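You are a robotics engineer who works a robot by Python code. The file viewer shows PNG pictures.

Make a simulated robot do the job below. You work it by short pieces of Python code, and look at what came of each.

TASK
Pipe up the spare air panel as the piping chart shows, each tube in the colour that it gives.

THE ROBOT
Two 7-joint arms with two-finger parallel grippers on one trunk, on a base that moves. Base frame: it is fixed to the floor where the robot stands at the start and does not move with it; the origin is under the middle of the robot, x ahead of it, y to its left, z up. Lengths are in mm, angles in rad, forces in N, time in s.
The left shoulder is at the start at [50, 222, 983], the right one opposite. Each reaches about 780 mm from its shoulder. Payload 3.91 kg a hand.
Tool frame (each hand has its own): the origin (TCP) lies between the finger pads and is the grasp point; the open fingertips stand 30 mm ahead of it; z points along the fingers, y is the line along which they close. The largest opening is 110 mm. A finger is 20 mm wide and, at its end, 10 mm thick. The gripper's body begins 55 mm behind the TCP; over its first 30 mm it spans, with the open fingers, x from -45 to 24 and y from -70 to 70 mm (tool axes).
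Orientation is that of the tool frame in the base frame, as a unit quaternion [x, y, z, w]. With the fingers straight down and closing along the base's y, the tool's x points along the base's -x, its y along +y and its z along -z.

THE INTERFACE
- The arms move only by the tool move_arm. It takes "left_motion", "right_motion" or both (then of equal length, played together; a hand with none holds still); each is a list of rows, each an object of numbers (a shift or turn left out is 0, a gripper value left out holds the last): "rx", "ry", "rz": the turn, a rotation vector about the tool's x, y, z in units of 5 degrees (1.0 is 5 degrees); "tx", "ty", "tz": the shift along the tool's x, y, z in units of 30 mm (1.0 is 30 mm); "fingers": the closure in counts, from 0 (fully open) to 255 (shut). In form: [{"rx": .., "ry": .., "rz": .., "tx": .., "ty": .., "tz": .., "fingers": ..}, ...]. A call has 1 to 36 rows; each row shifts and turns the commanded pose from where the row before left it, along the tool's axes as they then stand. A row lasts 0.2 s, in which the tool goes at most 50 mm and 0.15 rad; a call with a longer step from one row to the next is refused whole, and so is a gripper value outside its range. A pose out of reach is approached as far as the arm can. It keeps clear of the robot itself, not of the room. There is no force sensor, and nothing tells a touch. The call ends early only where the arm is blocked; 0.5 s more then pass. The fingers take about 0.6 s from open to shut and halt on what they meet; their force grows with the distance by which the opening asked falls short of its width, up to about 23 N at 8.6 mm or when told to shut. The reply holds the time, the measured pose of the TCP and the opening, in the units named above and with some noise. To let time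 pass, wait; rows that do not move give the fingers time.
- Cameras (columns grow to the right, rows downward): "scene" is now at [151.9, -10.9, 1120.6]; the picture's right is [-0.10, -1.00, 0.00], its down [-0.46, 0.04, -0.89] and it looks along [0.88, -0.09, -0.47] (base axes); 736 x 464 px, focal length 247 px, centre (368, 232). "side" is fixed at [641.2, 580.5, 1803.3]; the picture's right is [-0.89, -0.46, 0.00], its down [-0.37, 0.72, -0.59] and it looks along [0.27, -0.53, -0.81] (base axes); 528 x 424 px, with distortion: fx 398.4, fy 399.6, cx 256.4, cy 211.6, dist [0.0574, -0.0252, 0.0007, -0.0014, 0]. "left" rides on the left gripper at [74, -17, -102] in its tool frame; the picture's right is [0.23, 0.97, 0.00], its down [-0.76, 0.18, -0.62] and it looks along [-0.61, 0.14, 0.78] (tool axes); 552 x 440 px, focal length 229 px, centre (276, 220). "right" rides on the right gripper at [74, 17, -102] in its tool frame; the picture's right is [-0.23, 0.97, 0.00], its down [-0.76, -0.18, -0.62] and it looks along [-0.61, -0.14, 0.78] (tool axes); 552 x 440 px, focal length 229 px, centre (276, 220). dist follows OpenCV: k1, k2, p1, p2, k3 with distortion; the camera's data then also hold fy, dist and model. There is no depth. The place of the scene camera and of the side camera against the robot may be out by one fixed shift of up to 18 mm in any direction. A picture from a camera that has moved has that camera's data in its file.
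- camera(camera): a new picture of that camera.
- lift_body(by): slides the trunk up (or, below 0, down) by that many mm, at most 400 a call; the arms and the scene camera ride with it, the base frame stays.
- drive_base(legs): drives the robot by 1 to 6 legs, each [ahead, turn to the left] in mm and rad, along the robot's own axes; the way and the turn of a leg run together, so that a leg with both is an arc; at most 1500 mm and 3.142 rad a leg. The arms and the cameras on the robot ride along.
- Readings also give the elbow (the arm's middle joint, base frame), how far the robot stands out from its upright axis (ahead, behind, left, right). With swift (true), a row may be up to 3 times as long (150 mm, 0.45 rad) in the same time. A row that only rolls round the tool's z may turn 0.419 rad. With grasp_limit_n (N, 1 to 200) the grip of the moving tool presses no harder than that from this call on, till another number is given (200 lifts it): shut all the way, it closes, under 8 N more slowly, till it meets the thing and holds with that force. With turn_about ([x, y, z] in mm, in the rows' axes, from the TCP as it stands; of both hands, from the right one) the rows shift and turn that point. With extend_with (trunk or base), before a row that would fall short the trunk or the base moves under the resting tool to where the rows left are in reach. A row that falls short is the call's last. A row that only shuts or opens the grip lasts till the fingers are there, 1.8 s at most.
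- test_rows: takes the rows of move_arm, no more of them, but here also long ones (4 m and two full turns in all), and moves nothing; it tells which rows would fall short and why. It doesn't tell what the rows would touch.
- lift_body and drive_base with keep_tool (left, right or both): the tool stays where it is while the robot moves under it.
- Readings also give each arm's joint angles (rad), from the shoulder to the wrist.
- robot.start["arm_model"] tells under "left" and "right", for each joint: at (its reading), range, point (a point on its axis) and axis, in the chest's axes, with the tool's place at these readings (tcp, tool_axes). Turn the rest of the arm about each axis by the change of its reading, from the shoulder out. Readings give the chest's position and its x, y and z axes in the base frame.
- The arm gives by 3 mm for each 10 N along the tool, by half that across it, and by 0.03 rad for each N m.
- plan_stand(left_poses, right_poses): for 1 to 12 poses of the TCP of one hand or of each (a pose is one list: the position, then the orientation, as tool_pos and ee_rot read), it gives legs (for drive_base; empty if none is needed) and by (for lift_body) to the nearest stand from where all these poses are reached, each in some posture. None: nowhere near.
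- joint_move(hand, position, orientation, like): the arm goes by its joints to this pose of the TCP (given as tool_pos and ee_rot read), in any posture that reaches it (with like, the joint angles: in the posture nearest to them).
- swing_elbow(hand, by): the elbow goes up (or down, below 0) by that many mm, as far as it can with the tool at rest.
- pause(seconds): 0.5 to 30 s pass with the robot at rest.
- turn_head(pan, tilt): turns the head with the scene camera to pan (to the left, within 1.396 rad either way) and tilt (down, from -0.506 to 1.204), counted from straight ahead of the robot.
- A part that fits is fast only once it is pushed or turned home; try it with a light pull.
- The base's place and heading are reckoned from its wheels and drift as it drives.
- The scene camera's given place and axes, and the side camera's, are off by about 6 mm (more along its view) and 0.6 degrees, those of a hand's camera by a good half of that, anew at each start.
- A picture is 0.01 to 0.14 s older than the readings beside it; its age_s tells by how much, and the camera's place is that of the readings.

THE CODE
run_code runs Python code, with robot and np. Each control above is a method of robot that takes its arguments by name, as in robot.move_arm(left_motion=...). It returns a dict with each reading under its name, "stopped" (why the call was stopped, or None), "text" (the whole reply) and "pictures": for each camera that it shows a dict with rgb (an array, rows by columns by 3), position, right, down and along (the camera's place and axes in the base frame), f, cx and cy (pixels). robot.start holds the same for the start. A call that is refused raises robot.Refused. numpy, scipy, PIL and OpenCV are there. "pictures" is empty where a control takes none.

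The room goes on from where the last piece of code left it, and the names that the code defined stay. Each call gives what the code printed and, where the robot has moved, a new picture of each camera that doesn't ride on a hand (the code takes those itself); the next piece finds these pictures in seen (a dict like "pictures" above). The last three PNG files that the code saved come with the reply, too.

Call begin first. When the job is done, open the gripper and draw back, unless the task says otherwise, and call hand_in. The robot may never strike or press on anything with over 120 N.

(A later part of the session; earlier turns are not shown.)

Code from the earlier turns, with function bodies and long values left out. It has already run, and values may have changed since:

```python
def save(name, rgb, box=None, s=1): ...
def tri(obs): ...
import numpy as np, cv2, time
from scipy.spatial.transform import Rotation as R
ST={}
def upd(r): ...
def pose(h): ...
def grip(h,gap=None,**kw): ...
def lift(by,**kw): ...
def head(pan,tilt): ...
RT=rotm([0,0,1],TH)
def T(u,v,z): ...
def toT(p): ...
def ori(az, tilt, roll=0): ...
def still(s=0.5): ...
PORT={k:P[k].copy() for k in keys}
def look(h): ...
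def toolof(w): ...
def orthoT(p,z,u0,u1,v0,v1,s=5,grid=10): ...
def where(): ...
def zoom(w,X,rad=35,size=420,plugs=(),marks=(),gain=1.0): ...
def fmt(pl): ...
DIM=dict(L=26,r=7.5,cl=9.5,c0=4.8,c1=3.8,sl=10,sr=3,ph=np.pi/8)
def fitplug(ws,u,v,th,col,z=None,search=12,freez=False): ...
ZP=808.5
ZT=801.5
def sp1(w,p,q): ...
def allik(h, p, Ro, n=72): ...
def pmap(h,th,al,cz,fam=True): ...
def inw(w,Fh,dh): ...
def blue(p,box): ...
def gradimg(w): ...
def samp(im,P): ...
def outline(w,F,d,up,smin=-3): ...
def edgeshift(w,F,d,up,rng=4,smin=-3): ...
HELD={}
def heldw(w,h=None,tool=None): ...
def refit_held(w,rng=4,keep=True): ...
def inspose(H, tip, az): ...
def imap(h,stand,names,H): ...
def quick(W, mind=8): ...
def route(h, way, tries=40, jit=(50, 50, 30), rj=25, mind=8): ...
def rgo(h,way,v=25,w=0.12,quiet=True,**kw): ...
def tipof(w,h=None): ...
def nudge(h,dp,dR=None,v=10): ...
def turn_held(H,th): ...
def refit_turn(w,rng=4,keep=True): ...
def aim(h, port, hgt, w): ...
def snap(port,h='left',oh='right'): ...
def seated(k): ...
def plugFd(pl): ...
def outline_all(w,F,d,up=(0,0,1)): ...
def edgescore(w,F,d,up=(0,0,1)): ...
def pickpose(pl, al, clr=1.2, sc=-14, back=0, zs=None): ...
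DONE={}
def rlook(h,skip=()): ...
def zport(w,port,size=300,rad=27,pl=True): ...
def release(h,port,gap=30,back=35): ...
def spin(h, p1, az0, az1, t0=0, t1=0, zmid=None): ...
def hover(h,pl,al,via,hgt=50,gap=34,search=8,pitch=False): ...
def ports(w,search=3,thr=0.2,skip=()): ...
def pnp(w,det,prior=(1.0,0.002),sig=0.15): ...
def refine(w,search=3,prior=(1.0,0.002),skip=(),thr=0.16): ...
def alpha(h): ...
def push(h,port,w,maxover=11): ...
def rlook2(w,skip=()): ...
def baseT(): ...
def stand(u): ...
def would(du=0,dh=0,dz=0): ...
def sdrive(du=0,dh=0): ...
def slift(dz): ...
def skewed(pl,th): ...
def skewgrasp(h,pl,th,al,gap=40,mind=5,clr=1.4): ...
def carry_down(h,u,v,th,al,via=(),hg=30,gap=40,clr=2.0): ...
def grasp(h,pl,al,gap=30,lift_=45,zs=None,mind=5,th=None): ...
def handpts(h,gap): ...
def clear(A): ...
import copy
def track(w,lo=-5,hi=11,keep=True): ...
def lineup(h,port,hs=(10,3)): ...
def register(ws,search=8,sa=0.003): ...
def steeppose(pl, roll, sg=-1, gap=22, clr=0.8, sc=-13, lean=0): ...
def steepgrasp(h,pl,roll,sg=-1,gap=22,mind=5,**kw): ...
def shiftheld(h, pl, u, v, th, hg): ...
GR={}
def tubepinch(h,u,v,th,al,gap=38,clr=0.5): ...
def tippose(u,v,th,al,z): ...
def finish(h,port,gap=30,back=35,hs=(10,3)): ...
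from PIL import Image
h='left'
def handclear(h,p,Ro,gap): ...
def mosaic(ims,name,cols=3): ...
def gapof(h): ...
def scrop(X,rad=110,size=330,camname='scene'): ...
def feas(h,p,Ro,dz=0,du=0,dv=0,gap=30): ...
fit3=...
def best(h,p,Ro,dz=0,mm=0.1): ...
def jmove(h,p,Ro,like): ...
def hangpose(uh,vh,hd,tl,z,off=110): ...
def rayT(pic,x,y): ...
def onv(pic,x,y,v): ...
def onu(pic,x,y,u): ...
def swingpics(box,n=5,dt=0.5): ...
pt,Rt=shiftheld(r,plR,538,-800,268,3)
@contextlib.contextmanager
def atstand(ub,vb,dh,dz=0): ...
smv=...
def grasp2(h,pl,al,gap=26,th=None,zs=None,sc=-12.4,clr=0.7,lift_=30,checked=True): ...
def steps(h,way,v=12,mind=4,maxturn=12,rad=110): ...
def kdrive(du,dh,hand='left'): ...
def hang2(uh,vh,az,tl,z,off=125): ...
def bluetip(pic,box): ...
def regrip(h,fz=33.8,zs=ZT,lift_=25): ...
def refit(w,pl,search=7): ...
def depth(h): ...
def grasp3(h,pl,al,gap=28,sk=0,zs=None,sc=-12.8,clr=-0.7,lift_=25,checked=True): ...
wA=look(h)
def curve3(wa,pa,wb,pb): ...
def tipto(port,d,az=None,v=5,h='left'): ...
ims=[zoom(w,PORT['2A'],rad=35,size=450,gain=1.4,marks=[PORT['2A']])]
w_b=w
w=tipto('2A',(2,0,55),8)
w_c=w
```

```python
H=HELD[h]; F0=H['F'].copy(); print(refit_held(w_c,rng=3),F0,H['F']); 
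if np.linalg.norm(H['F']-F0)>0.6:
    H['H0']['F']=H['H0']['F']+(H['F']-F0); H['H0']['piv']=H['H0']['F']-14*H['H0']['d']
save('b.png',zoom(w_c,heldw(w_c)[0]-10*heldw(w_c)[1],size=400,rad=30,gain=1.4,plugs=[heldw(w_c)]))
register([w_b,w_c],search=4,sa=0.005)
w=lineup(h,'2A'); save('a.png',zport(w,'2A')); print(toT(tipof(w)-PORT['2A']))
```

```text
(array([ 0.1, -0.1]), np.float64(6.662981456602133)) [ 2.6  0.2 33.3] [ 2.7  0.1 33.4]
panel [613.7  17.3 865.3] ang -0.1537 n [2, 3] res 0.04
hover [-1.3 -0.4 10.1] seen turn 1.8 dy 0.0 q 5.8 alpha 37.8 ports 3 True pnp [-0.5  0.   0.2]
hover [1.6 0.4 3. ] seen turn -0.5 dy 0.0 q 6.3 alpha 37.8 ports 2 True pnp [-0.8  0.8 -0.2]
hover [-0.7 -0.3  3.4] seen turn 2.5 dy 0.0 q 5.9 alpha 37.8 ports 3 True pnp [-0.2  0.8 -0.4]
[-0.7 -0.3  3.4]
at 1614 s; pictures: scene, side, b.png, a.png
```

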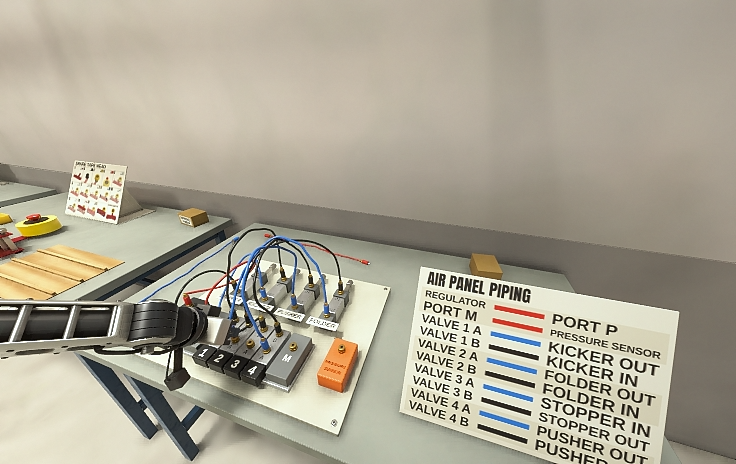

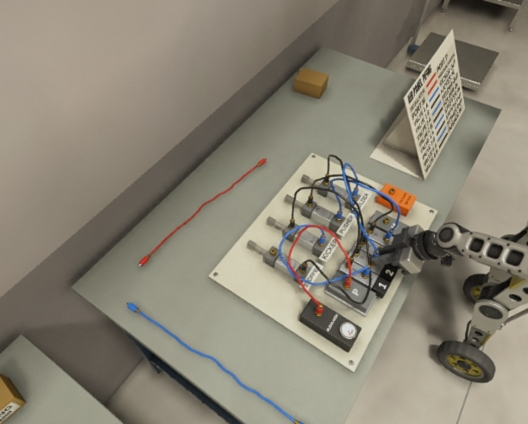

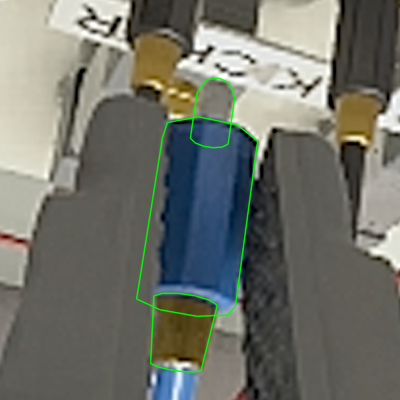

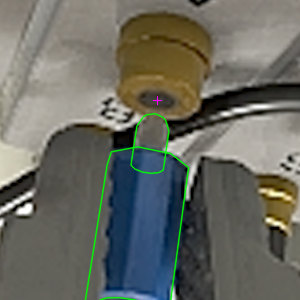

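```python
ok,ims=push(h,'2A',w); print(ok)
mosaic(ims,'a.png',cols=len(ims))
```

```text
-6 [-0.  0. -4.] 1 | -11 [-0.1 -0.  -5.8] 1 | -15 [-0.3  0.1 -9.9] 1 | press [ -0.1   0.1 -10. ] 1 | pull [-0.7  0.1 -9.6] 1 | gap 13.6
True
at 1621 s; pictures: scene, side, a.png
```

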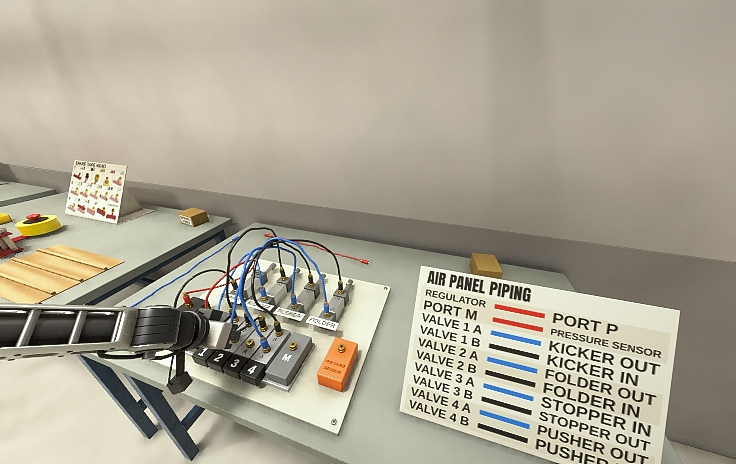

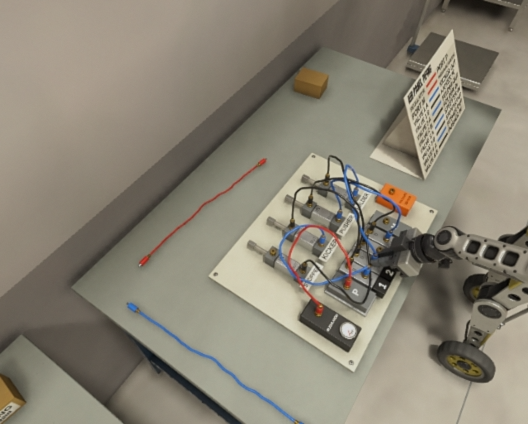

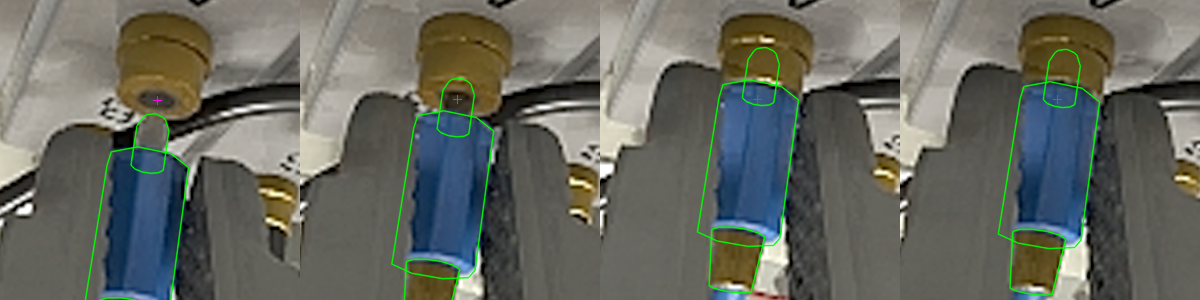

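```python
im=release(h,'2A',gap=24,back=35); p,Ro=pose(h)
rgo(h,[(p+RT@np.array([-45,-10,35.]),Ro,0),(T(500,-40,1080),ori(10,25),0)],v=14); still(); w=look(h)
save('a.png',im); Image.fromarray(w['rgb']).resize((1104,880)).save('b.png'); print(len(DONE))
```

```text
16
at 1628 s; pictures: scene, side, a.png, b.png
```

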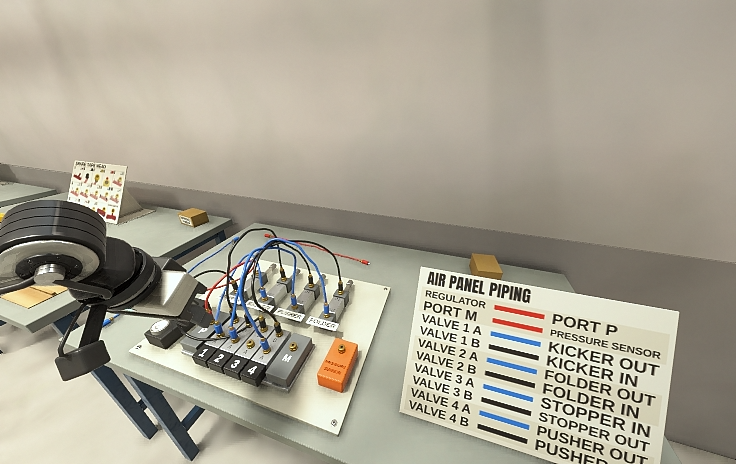

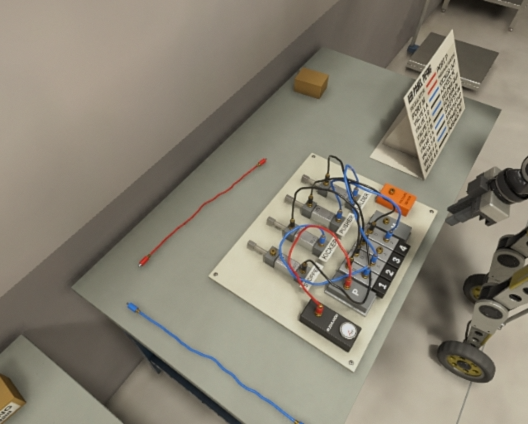

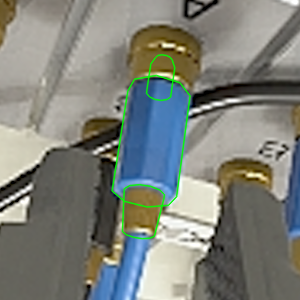

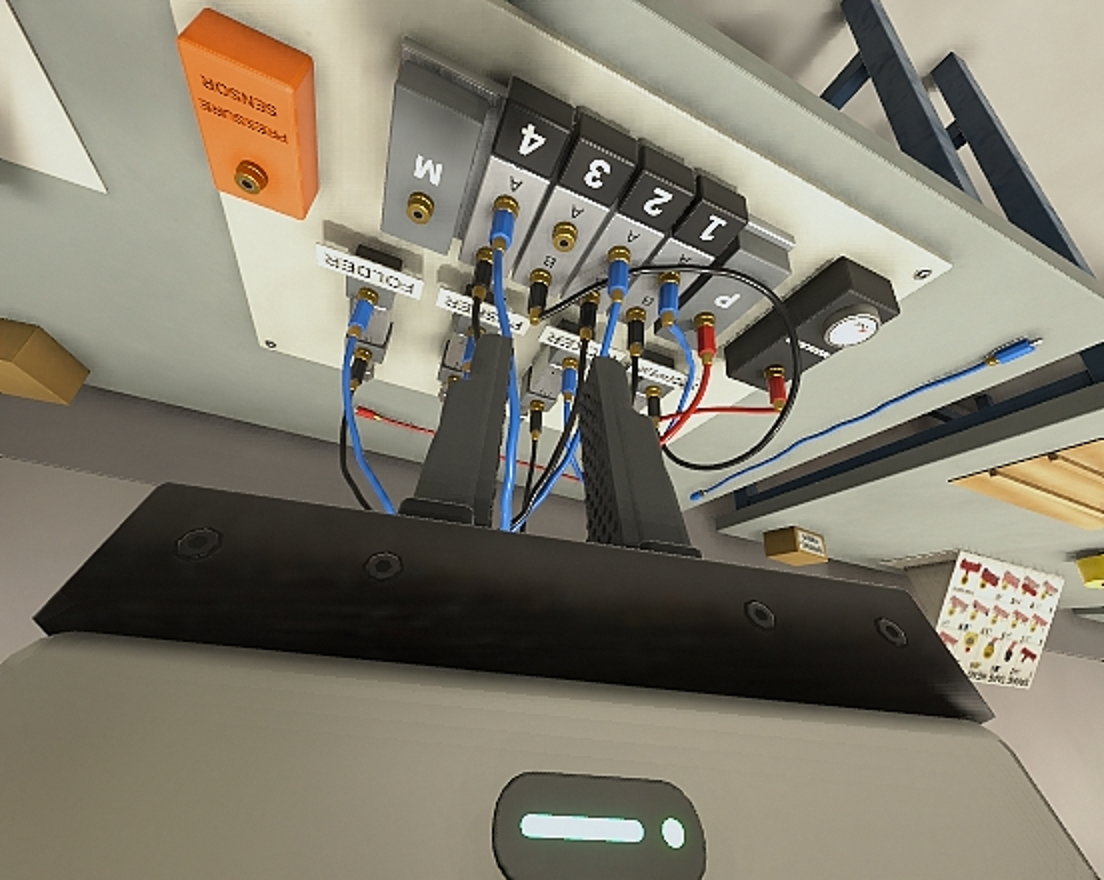

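```python
rgo(h,[(T(540,-130,1170),ori(50,10),1),(T(640,-240,1200),ori(120,-15),1),(T(720,-230,1200),ori(170,-25),0)],v=25,w=0.14,jit=(25,25,15),rj=10)
sdrive((380-baseT()[0])*1.0,-baseT()[2]); 
rgo(h,[(T(1010,-170,1020),ori(180,-30),0)],v=22); grip(h,60); still(); w=look(h); where()
save('b.png',orthoT(w,ZP,960,1160,-240,-20,4,10)); Image.fromarray(w['rgb']).resize((828,660)).save('a.png')
```

```text
base [325.5, -450.9, -0.156] None stands [597.0, 293.0, 465.0, 537.0]
stand [376.711, -397.207, -0.007] {}
left [1007.7 -169.4 1024. ] z [0.5, 0.0, -0.87] x [0.87, -0.0, 0.5] gap 59.5 q [1.49, 0.74, -1.63, 1.38, -1.97, 1.06, 0.78] elbow [ 678.1   -7.  1223.8]
right [ 520.2 -842.9 1642.6] z [0.2, 0.28, 0.94] x [-0.03, 0.96, -0.27] gap 25.6 q [2.35, -0.03, 1.17, 2.01, 0.7, -1.95, 0.59] elbow [ 634.5 -648.4 1459.7]
at 1639 s; pictures: scene, side, b.png, a.png
```

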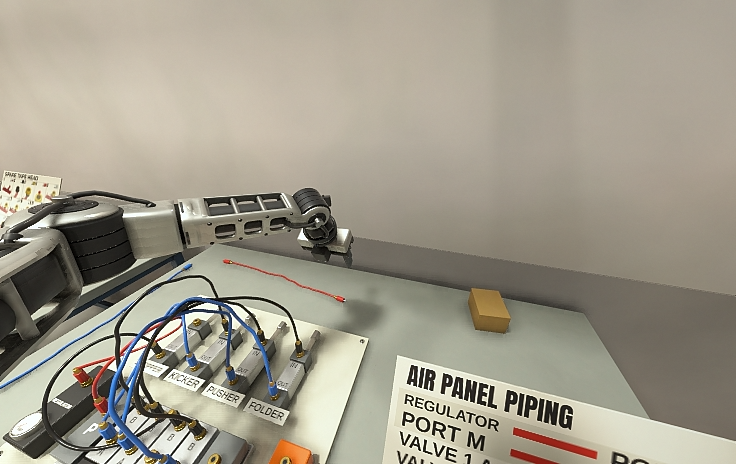

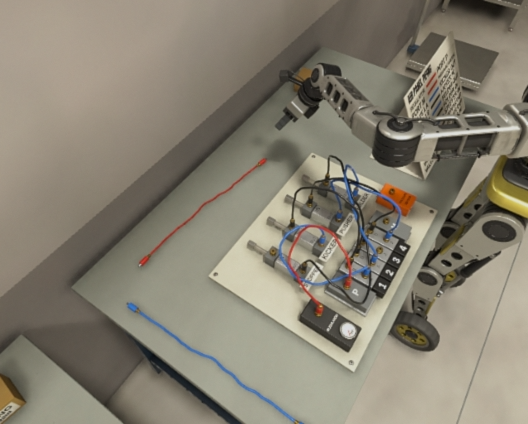

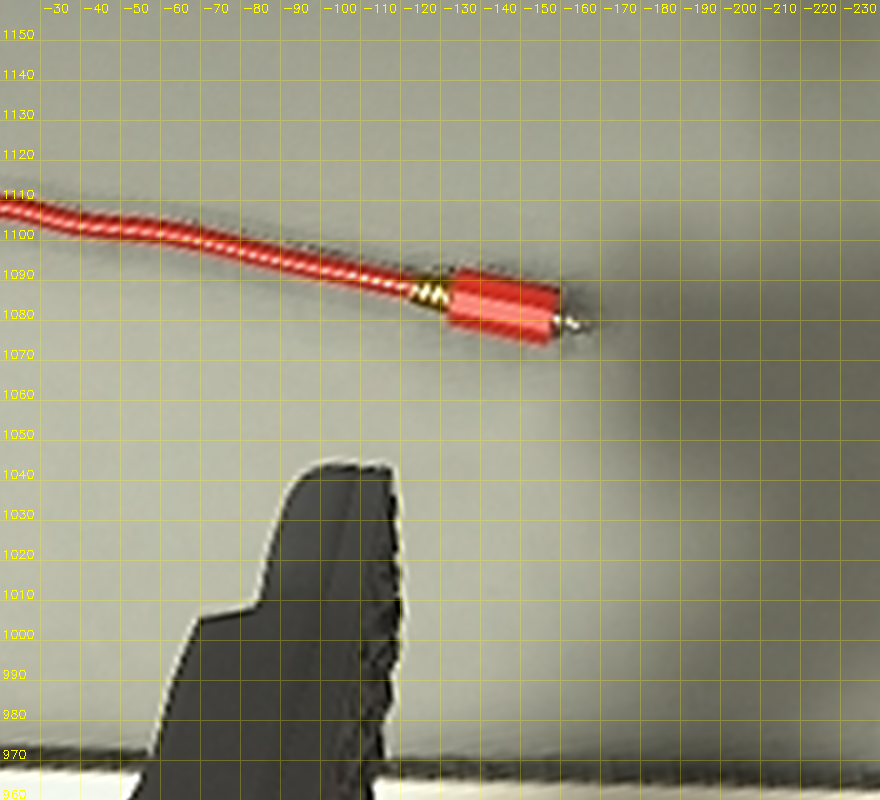

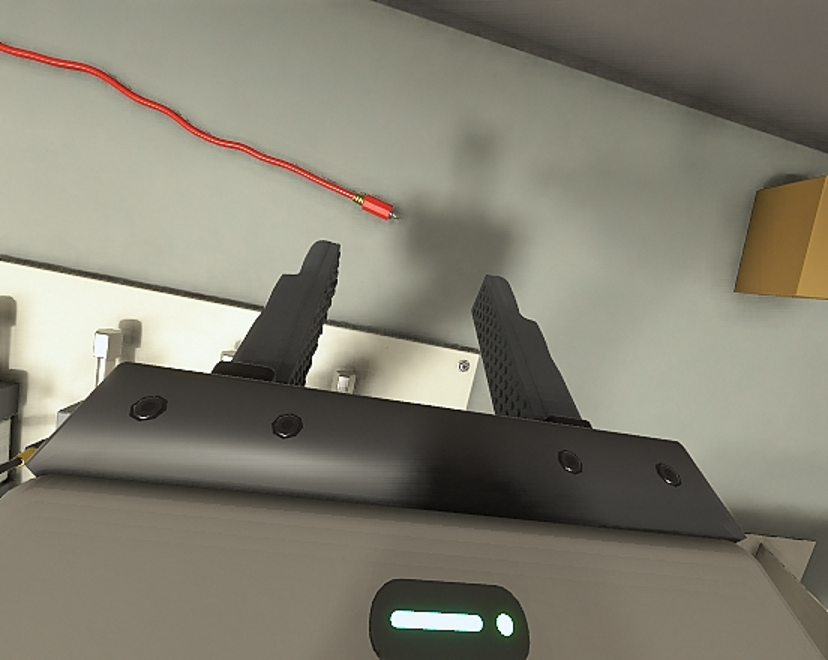

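```python
lift(-110,keep_tool='left'); grip(h,0)
p,Ro=tippose(1103,-140,0,58,ZT+1.0); print(feas(h,p,Ro,gap=0))
rgo(h,[(p+[0,0,45],Ro,0)],v=16); still(); w=look(h); where(); off=pose(h)[0]-toolof(w)[0]
smv(h,p+off+[0,0,10],Ro,v=10,mind=4); still(); w=look(h); nudge(h,p-toolof(w)[0],v=3); still(); w=look(h); off=pose(h)[0]-toolof(w)[0]
ims=[zoom(w,T(1085,-140,ZP),size=330,rad=60,gain=1.2)]
for u,v,al in ((1080,-141,60),(1050,-143,65),(1015,-146,70)):
    p,Ro=tippose(u,v,0,al,ZT+1.0); smv(h,p+off,Ro,v=5,mind=-2) if False else nudge(h,p+off-pose(h)[0],Ro@pose(h)[1].T,v=5); still(); w=look(h); off=pose(h)[0]-toolof(w)[0]; print(toT(toolof(w)[0]),toT(p)); ims.append(zoom(w,T(u-15,v,ZP),size=330,rad=60,gain=1.2))
nudge(h,RT@np.array([8,0,50.]),v=12); grip(h,60); still(); w=look(h)
mosaic(ims,'a.png',cols=4); save('b.png',orthoT(w,ZP,940,1100,-220,-40,4,10))
```

```text
chest [328.0, -453.2, 1134.2] None
m0.51 D574 plugs 70 j7 0.2
left [1094.7 -139.8  879.9] z [0.53, -0.01, -0.85] x [0.85, 0.0, 0.53] gap 0.1 q [1.4, 0.45, -1.56, 0.68, -1.79, 0.87, 0.34] elbow [ 714.1  -83.1 1087.1]
right [ 520.4 -843.  1532.8] z [0.19, 0.28, 0.94] x [-0.03, 0.96, -0.27] gap 25.6 q [2.35, -0.03, 1.18, 2.02, 0.7, -1.96, 0.59] elbow [ 632.5 -647.3 1350.6]
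[1074.9 -141.8  835. ] [1073.7 -141.   833.5]
[1044.6 -143.2  833.9] [1046.4 -143.   833.9]
[1014.3 -144.8  831.8] [1014.1 -146.   834.1]
at 1658 s; pictures: scene, side, a.png, b.png
```

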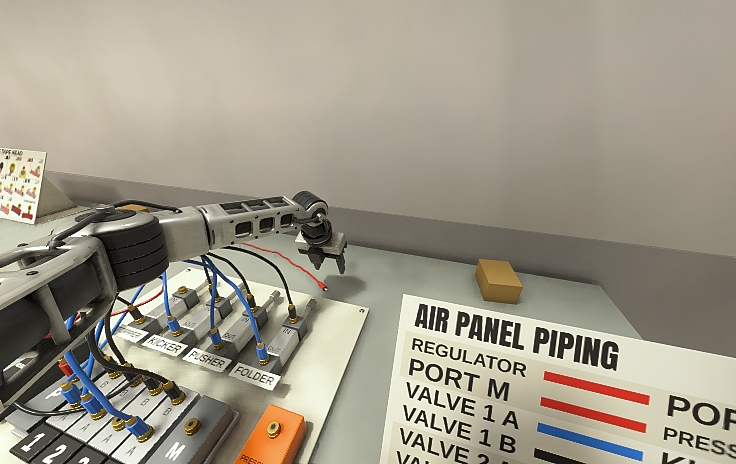

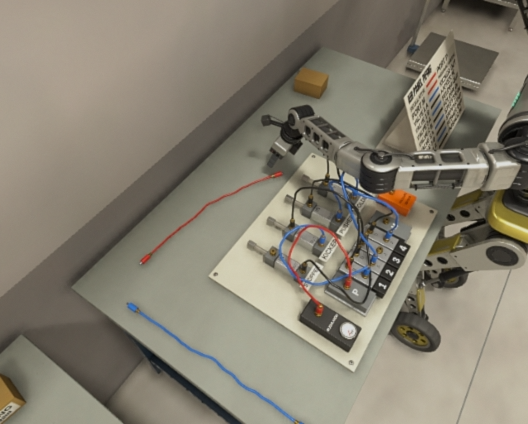

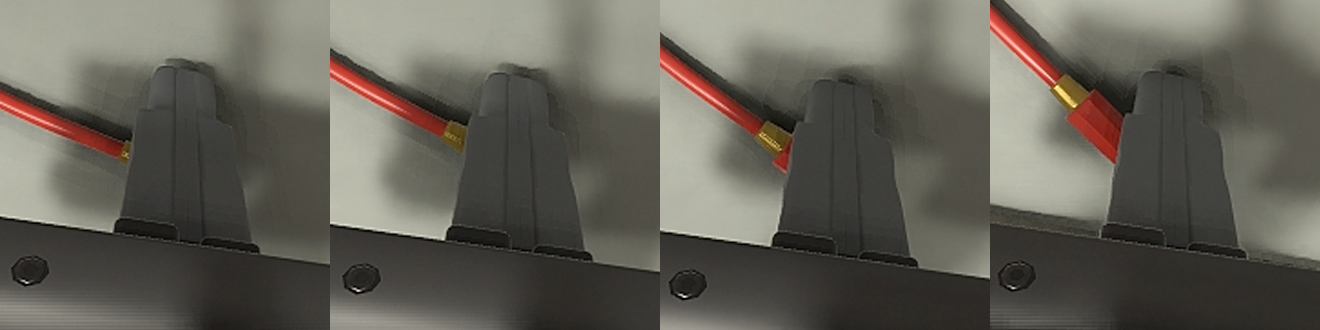

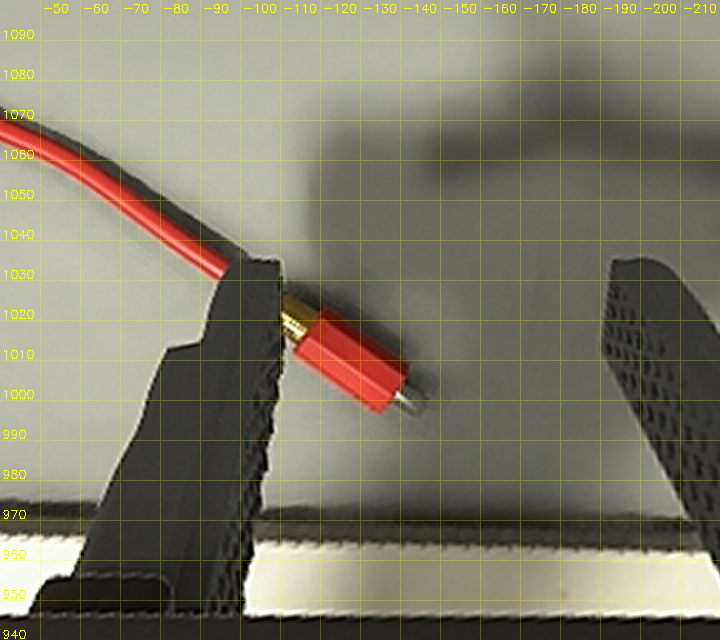

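```python
pl=fitplug([w],1010,-127,-125,'red',search=6); pl=fit3([w],pl,pitch=False); print(fmt(pl))
kw=dict(clr=0.0,sc=-14)
p,Ro=steeppose(pl,6,1,22,**kw); print(feas(h,p,Ro)); grip(h,34)
rgo(h,[(T(1005,-135,900),ori(115,-8),1),(p+[0,0,40],Ro,0)],v=15,w=0.13,jit=(8,8,8),rj=6); still(); w=look(h); pl=refit(w,pl); print(fmt(pl))
pl,im1=steepgrasp(h,pl,6,sg=1,gap=22,**kw); GR[h]=pose(h); print(fmt(pl)); ims=[im1]
if 11<ST['left_finger_gap']<17:
    nudge(h,RT@np.array([0,0,20.]),v=6); still(); w=look(h); ims.append(zoom(w,toolof(w)[0]+toolof(w)[1]@[0,0,24],size=300,rad=40,gain=1.2)); print(ST['left_finger_gap'])
mosaic(ims,'a.png',cols=2)
```

```text
{'u': 1010.3, 'v': -127.7, 'th': -125.7, 'pit': 0.0, 'z': 808.5, 'col': 'red', 'score': 5.7}
m0.59 D569 panel 37 j7 -2.0
{'u': 1010.3, 'v': -127.4, 'th': -125.5, 'pit': 0.0, 'z': 808.5, 'col': 'red', 'score': 5.1}
gap 13.7 tcp z 832.7 want 833.4
{'u': 1011.3, 'v': -127.3, 'th': -125.8, 'pit': 0.0, 'z': 808.5, 'col': 'red', 'score': 5.0}
13.7
at 1669 s; pictures: scene, side, a.png
```

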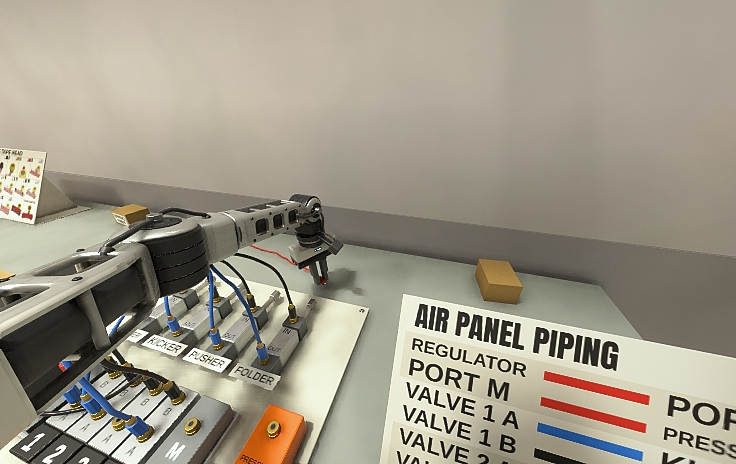

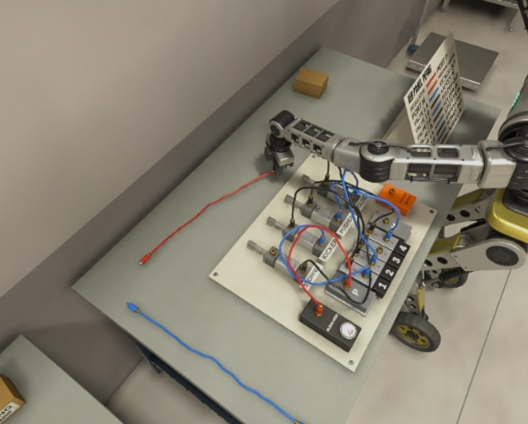

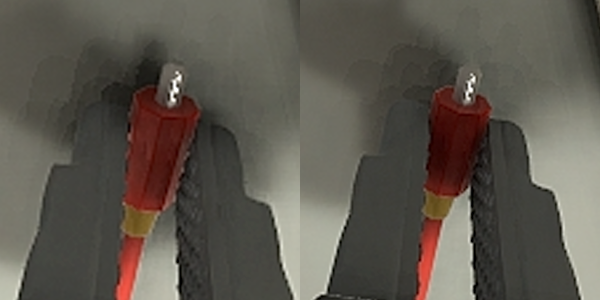

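```python
way=[shiftheld(h,pl,975,-215,-115,28)+(0,),shiftheld(h,pl,915,-290,-105,30)+(0,),shiftheld(h,pl,900,-385,-95,22)+(0,)]
rgo(h,way,v=12); still(); w=look(h); print(ST['left_finger_gap'])
pt,Rt=shiftheld(h,pl,900,-385,-95,1.0); nudge(h,pt-toolof(w)[0]+[0,0,0.3],v=5); still(); grip(h,24); still(1.0)
nudge(h,np.array([0,0,30.]),v=10); grip(h,50)
rgo(h,[(T(905,-375,900),ori(80,-30),0)],v=14); still(); w=look(h)
save('b.png',orthoT(w,ZP,830,990,-460,-280,4,10))
```

```text
Traceback (most recent call last):
  File "code238", line 2, in <module>
    rgo(h,way,v=12); still(); w=look(h); print(ST['left_finger_gap'])
    ~~~^^^^^^^^^^^^
  File "code37", line 22, in rgo
    W=route(h,way,**kw)
  File "code37", line 20, in route
    raise Bad('no route: '+last)
Bad: no route: too close {'l_chart': 18}
at 1669 s; pictures: scene, side
```

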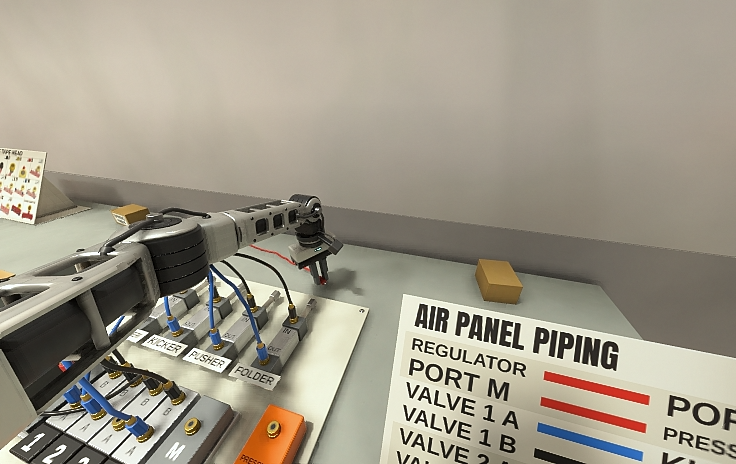

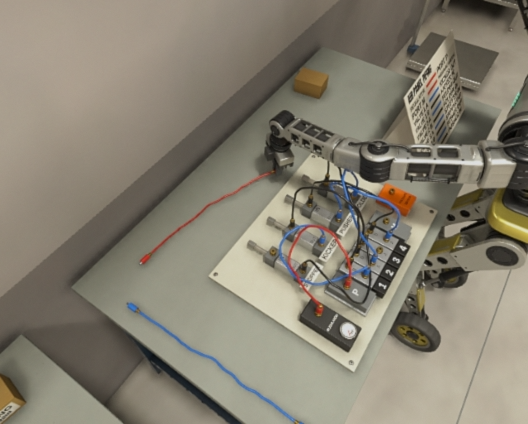

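```python
rgo(h,[shiftheld(h,pl,975,-215,-115,28)+(0,),shiftheld(h,pl,915,-280,-105,30)+(0,)],v=12)
lift(75,keep_tool='left'); where()
tgt=(900,-372,-95)
rgo(h,[shiftheld(h,pl,*tgt,22)+(0,)],v=12); still(); w=look(h); print(ST['left_finger_gap'])
pt,Rt=shiftheld(h,pl,*tgt,1.0); nudge(h,pt-toolof(w)[0]+[0,0,0.3],v=5); still(); grip(h,24); still(1.0)
nudge(h,np.array([0,0,30.]),v=10); grip(h,50)
rgo(h,[(T(905,-362,900),ori(80,-30),0)],v=14); still(); w=look(h)
save('b.png',orthoT(w,ZP,830,990,-460,-280,4,10))
```

```text
chest [329.0, -455.5, 1206.5] None
left [ 910.  -279.2  865.9] z [0.1, -0.03, -0.99] x [-0.26, -0.97, 0.0] gap 13.7 q [1.33, 0.5, -1.71, 1.34, -1.78, 1.19, -0.92] elbow [ 705.9  -69.3 1141.1]
right [ 519.4 -843.  1606.3] z [0.2, 0.28, 0.94] x [-0.03, 0.96, -0.28] gap 25.6 q [2.35, -0.03, 1.17, 2.01, 0.69, -1.95, 0.59] elbow [ 632.  -649.6 1422.7]
13.7
at 1685 s; pictures: scene, side, b.png
```

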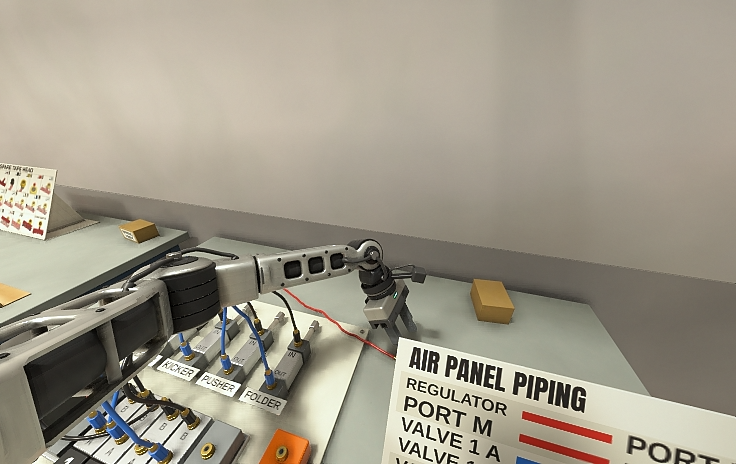

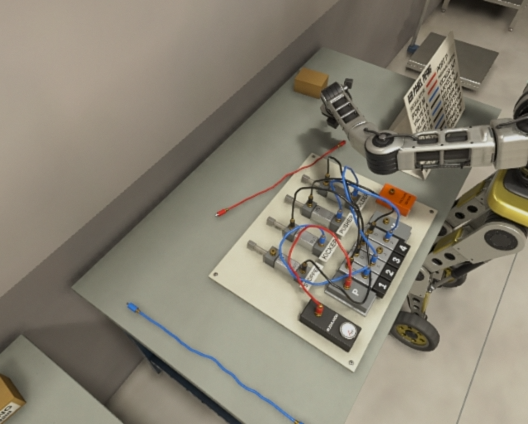

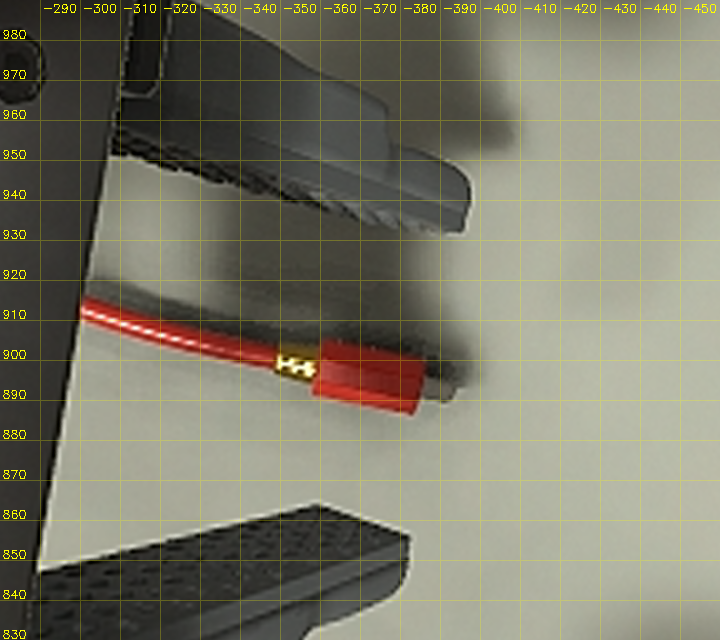

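```python
pl=fitplug([w],895.5,-372,-101,'red',search=5); pl=fit3([w],pl,pitch=False); print(fmt(pl),fmt(fit3([w],pl,pitch=True)))
p,Ro=pickpose(pl,40,sc=-12.8,clr=-0.7); print(feas(h,p,Ro))
grip(h,34); rgo(h,[(p+[0,0,40],Ro,0)],v=12); still(); w=look(h); pl=refit(w,pl); print(fmt(pl))
ims=grasp3(h,pl,40,gap=28)
mosaic(ims,'a.png',cols=4)
```

```text
{'u': 896.0, 'v': -371.9, 'th': -100.9, 'pit': 0.0, 'z': 808.5, 'col': 'red', 'score': 6.5} {'u': 896.2, 'v': -371.7, 'th': -101.5, 'pit': 5.8, 'z': 809.8, 'col': 'red', 'score': 6.6}
m0.80 D550 panel 15 j7 -1.7
{'u': 897.2, 'v': -371.3, 'th': -102.3, 'pit': 0.0, 'z': 808.5, 'col': 'red', 'score': 5.7}
it 1 gap 13.8 tcp z 828.4 want 827.7 F [ 2.6 -0.1 34.2] shift [-0.5 -0.1] q 5.2 depth 7.0
lift 6 gap 13.8 turn -2.8 dy 0.3 q 5.4 alpha 39.8
lift 19 gap 13.8 turn -2.8 dy 0.3 q 6.3 alpha 39.8
at 1694 s; pictures: scene, side, a.png
```

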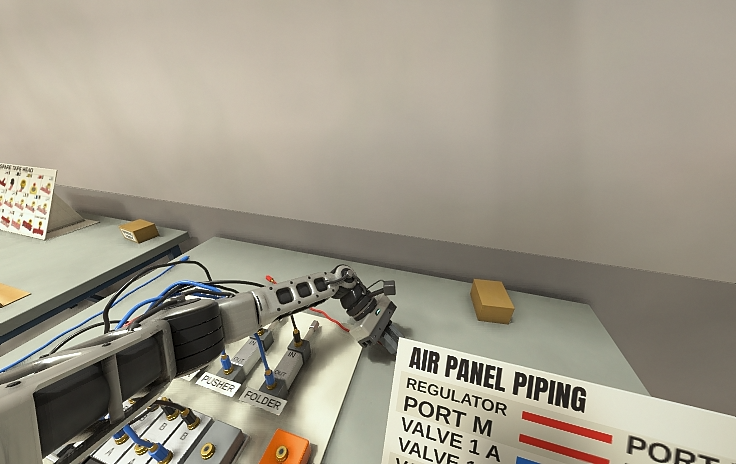

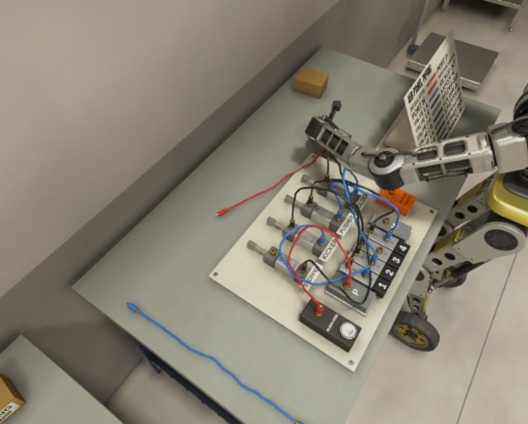

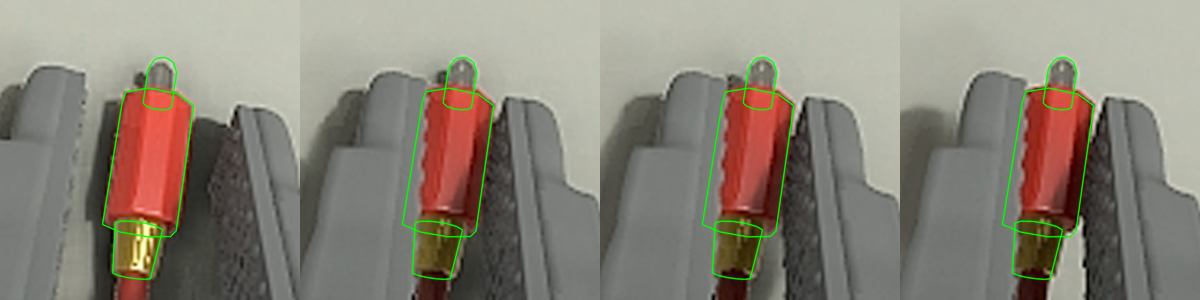

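```python
nudge(h,RT@np.array([5,5,40.]),v=10); lift(35,keep_tool='left')
ok=steps(h,[(T(920,-350,980),ori(75,-40)),(T(930,-345,1090),ori(65,-30)),(T(920,-360,1180),ori(48,-15))],v=10,rad=200)
```

```text
chest [328.9, -455.5, 1238.4] None
[ 922. -349.  982.] turn -2.8 dy 0.3 q 6.5 alpha 39.8 gap 13.8
[ 928. -346. 1090.] turn -2.0 dy 0.3 q 6.7 alpha 39.8 gap 13.8
[ 918. -360. 1178.] turn -3.5 dy 0.0 q 4.7 alpha 39.8 gap 13.8
at 1706 s; pictures: scene, side, a.png
```

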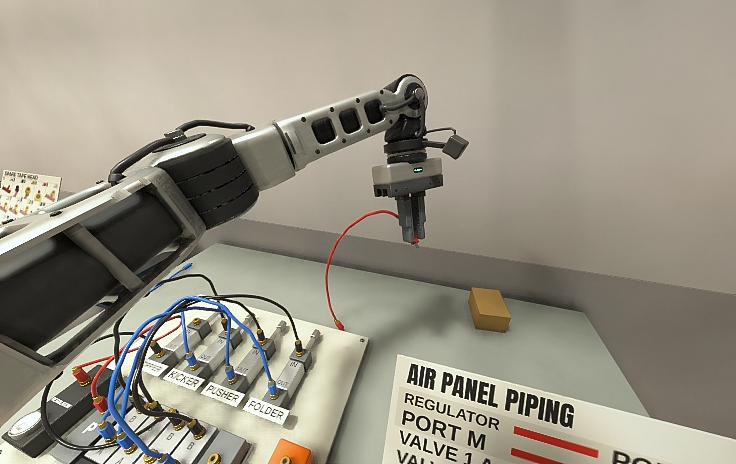

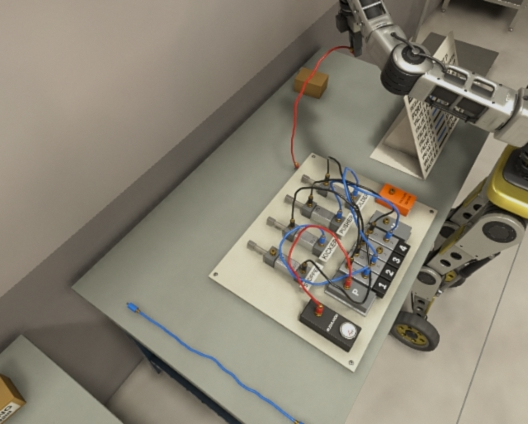

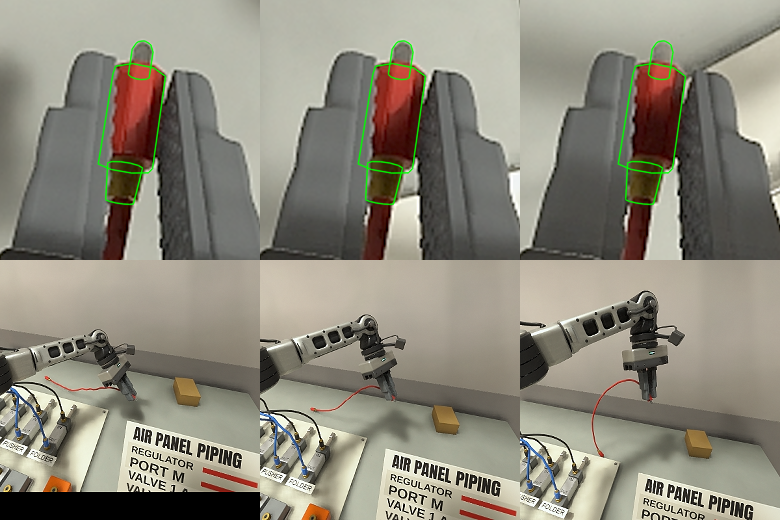

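```python
rgo(h,[(T(905,-365,1235),ori(38,-6),0),(T(885,-375,1290),ori(22,0),0)],v=5,w=0.03); upd(robot.pause(seconds=4))
rgo(h,[(T(875,-425,1290),ori(-10,5),0)],v=5,w=0.025); upd(robot.pause(seconds=10)); print(ST['left_finger_gap']); head(0.05,0.55)
w=look(h); Image.fromarray(w['rgb']).resize((1104,880)).save('a.png')
```

```text
13.8
at 1733 s; pictures: scene, side, a.png
```

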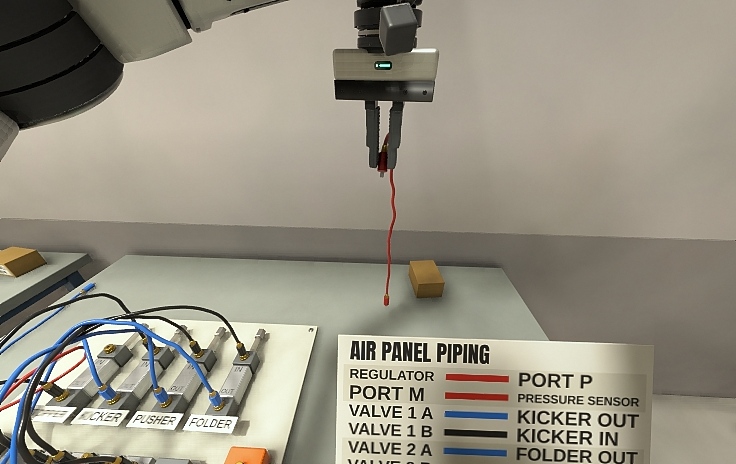

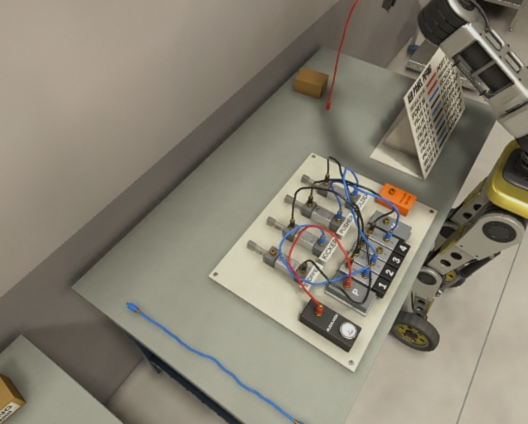

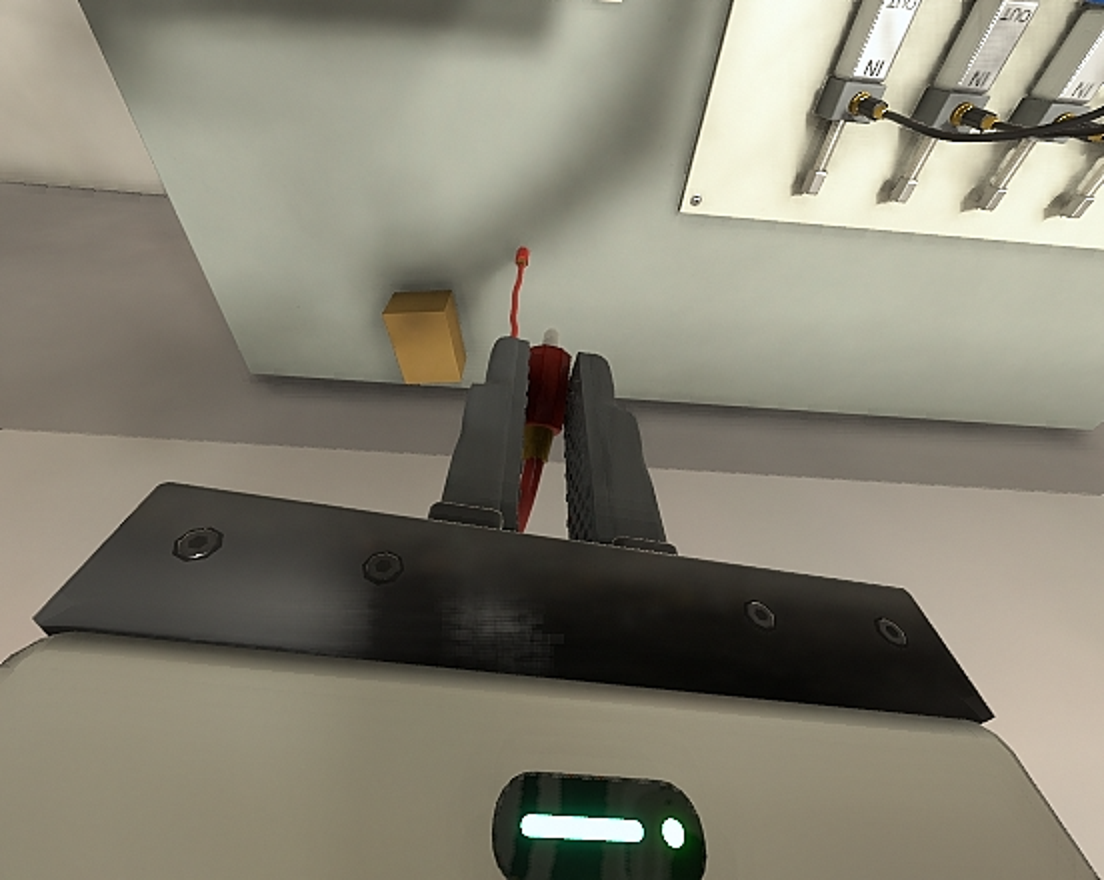

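```python
X=tri([(seen['scene'],386.5,300),(w,522/2,255/2)]); X=X[0] if isinstance(X,tuple) else X; X=toT(X); print('plug',X)
t0=toT(pose(h)[0]); zt=t0[2]-(X[2]-23-ZT); print('touch at tcp z',zt)
rgo(h,[(T(t0[0],t0[1],zt+4),ori(-12,5),0)],v=5); still(1)
ims=[]
for s_,dz,a,t in ((40,-4,-15,5),(90,-12,-18,6),(135,-30,-18,8),(190,-65,-14,12)):
    rgo(h,[(T(t0[0]-0.73*s_,t0[1]+0.68*s_,zt+dz),ori(a,t),0)],v=7); still(); ims.append(scrop(T(X[0]-30,X[1]+30,850),rad=50,size=330)); print(toT(pose(h)[0]),ST['left_finger_gap'])
mosaic(ims,'a.png',cols=4)
```

```text
plug [ 998.8 -450.2  875.9]
touch at tcp z 1239.4485399830887
[ 845.5 -396.6 1235.6] 13.8
[ 808.7 -363.8 1227.6] 13.8
[ 775.2 -334.9 1209.8] 13.8
[ 735.1 -295.6 1173.7] 13.8
at 1747 s; pictures: scene, side, a.png
```

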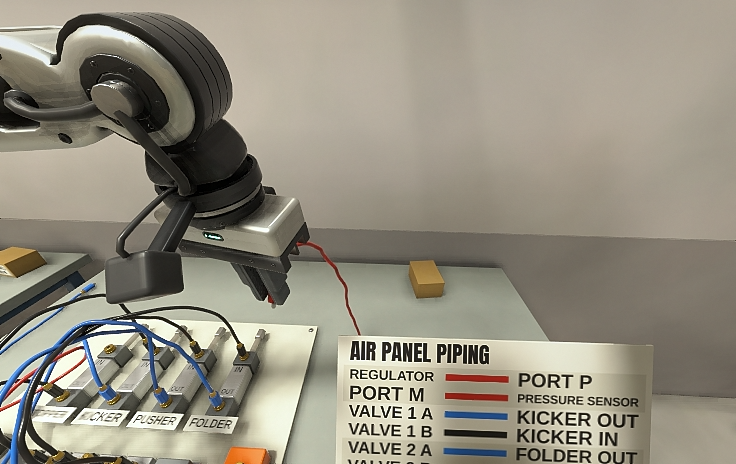

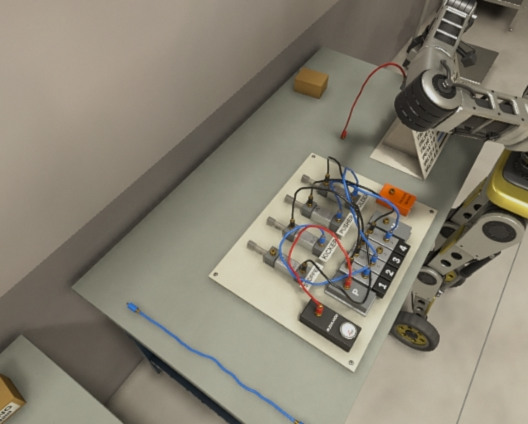

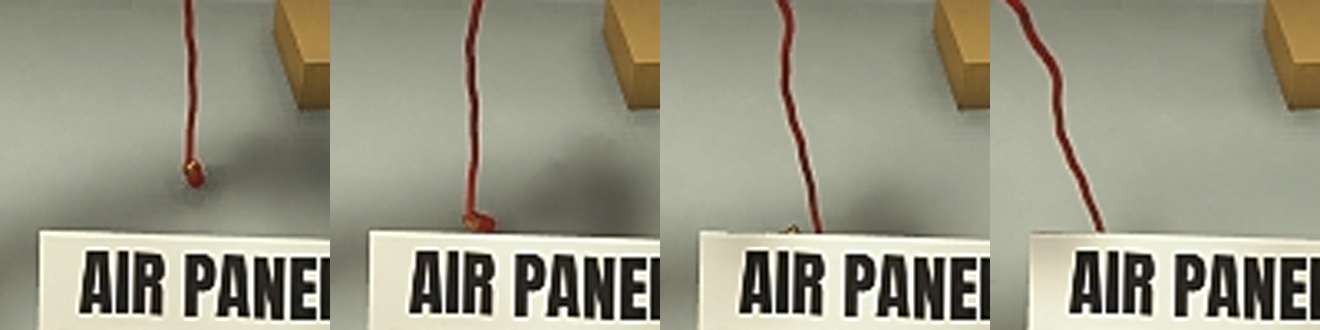

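```python
kdrive(-80,0); head(0.3,0.6)
H=HELD[h]; G=copy.deepcopy(H['H0']); turn_held(G,np.radians(-2.2)); H['F']=G['F']+[0,0.3,0]; H['d']=G['d']; az=55; print(alpha(h))
p,Ro=inspose(H,PORT['M']+[0,0,50],az)
ok=steps(h,[(T(700,-240,1100),ori(5,18)),(T(660,-178,1020),ori(32,28)),(p,Ro)],v=10,rad=170)
w=look(h); register([w],search=22,sa=0.01); w=rlook(h); print(track(w,keep=False)); print(w['det'].keys())
Image.fromarray(w['rgb']).resize((1104,880)).save('b.png')
```

```text
None stand [300.23, -396.69, -0.008] [ 736. -296. 1173.] 13.8
37.61684852806195
[ 701. -239. 1099.] turn -2.0 dy 0.3 q 7.1 alpha 37.6 gap 13.8
[ 660. -179. 1022.] turn -2.8 dy 0.3 q 4.5 alpha 37.6 gap 13.8
[ 626. -123.  952.] turn -1.2 dy 0.3 q 6.5 alpha 37.6 gap 13.8
panel [615.4  16.1 865.3] ang -0.1536 n [1] res 0.00
turn -1.2 dy 0.3 q 6.4 alpha 37.6
dict_keys(['M'])
at 1762 s; pictures: scene, side, a.png, b.png
```

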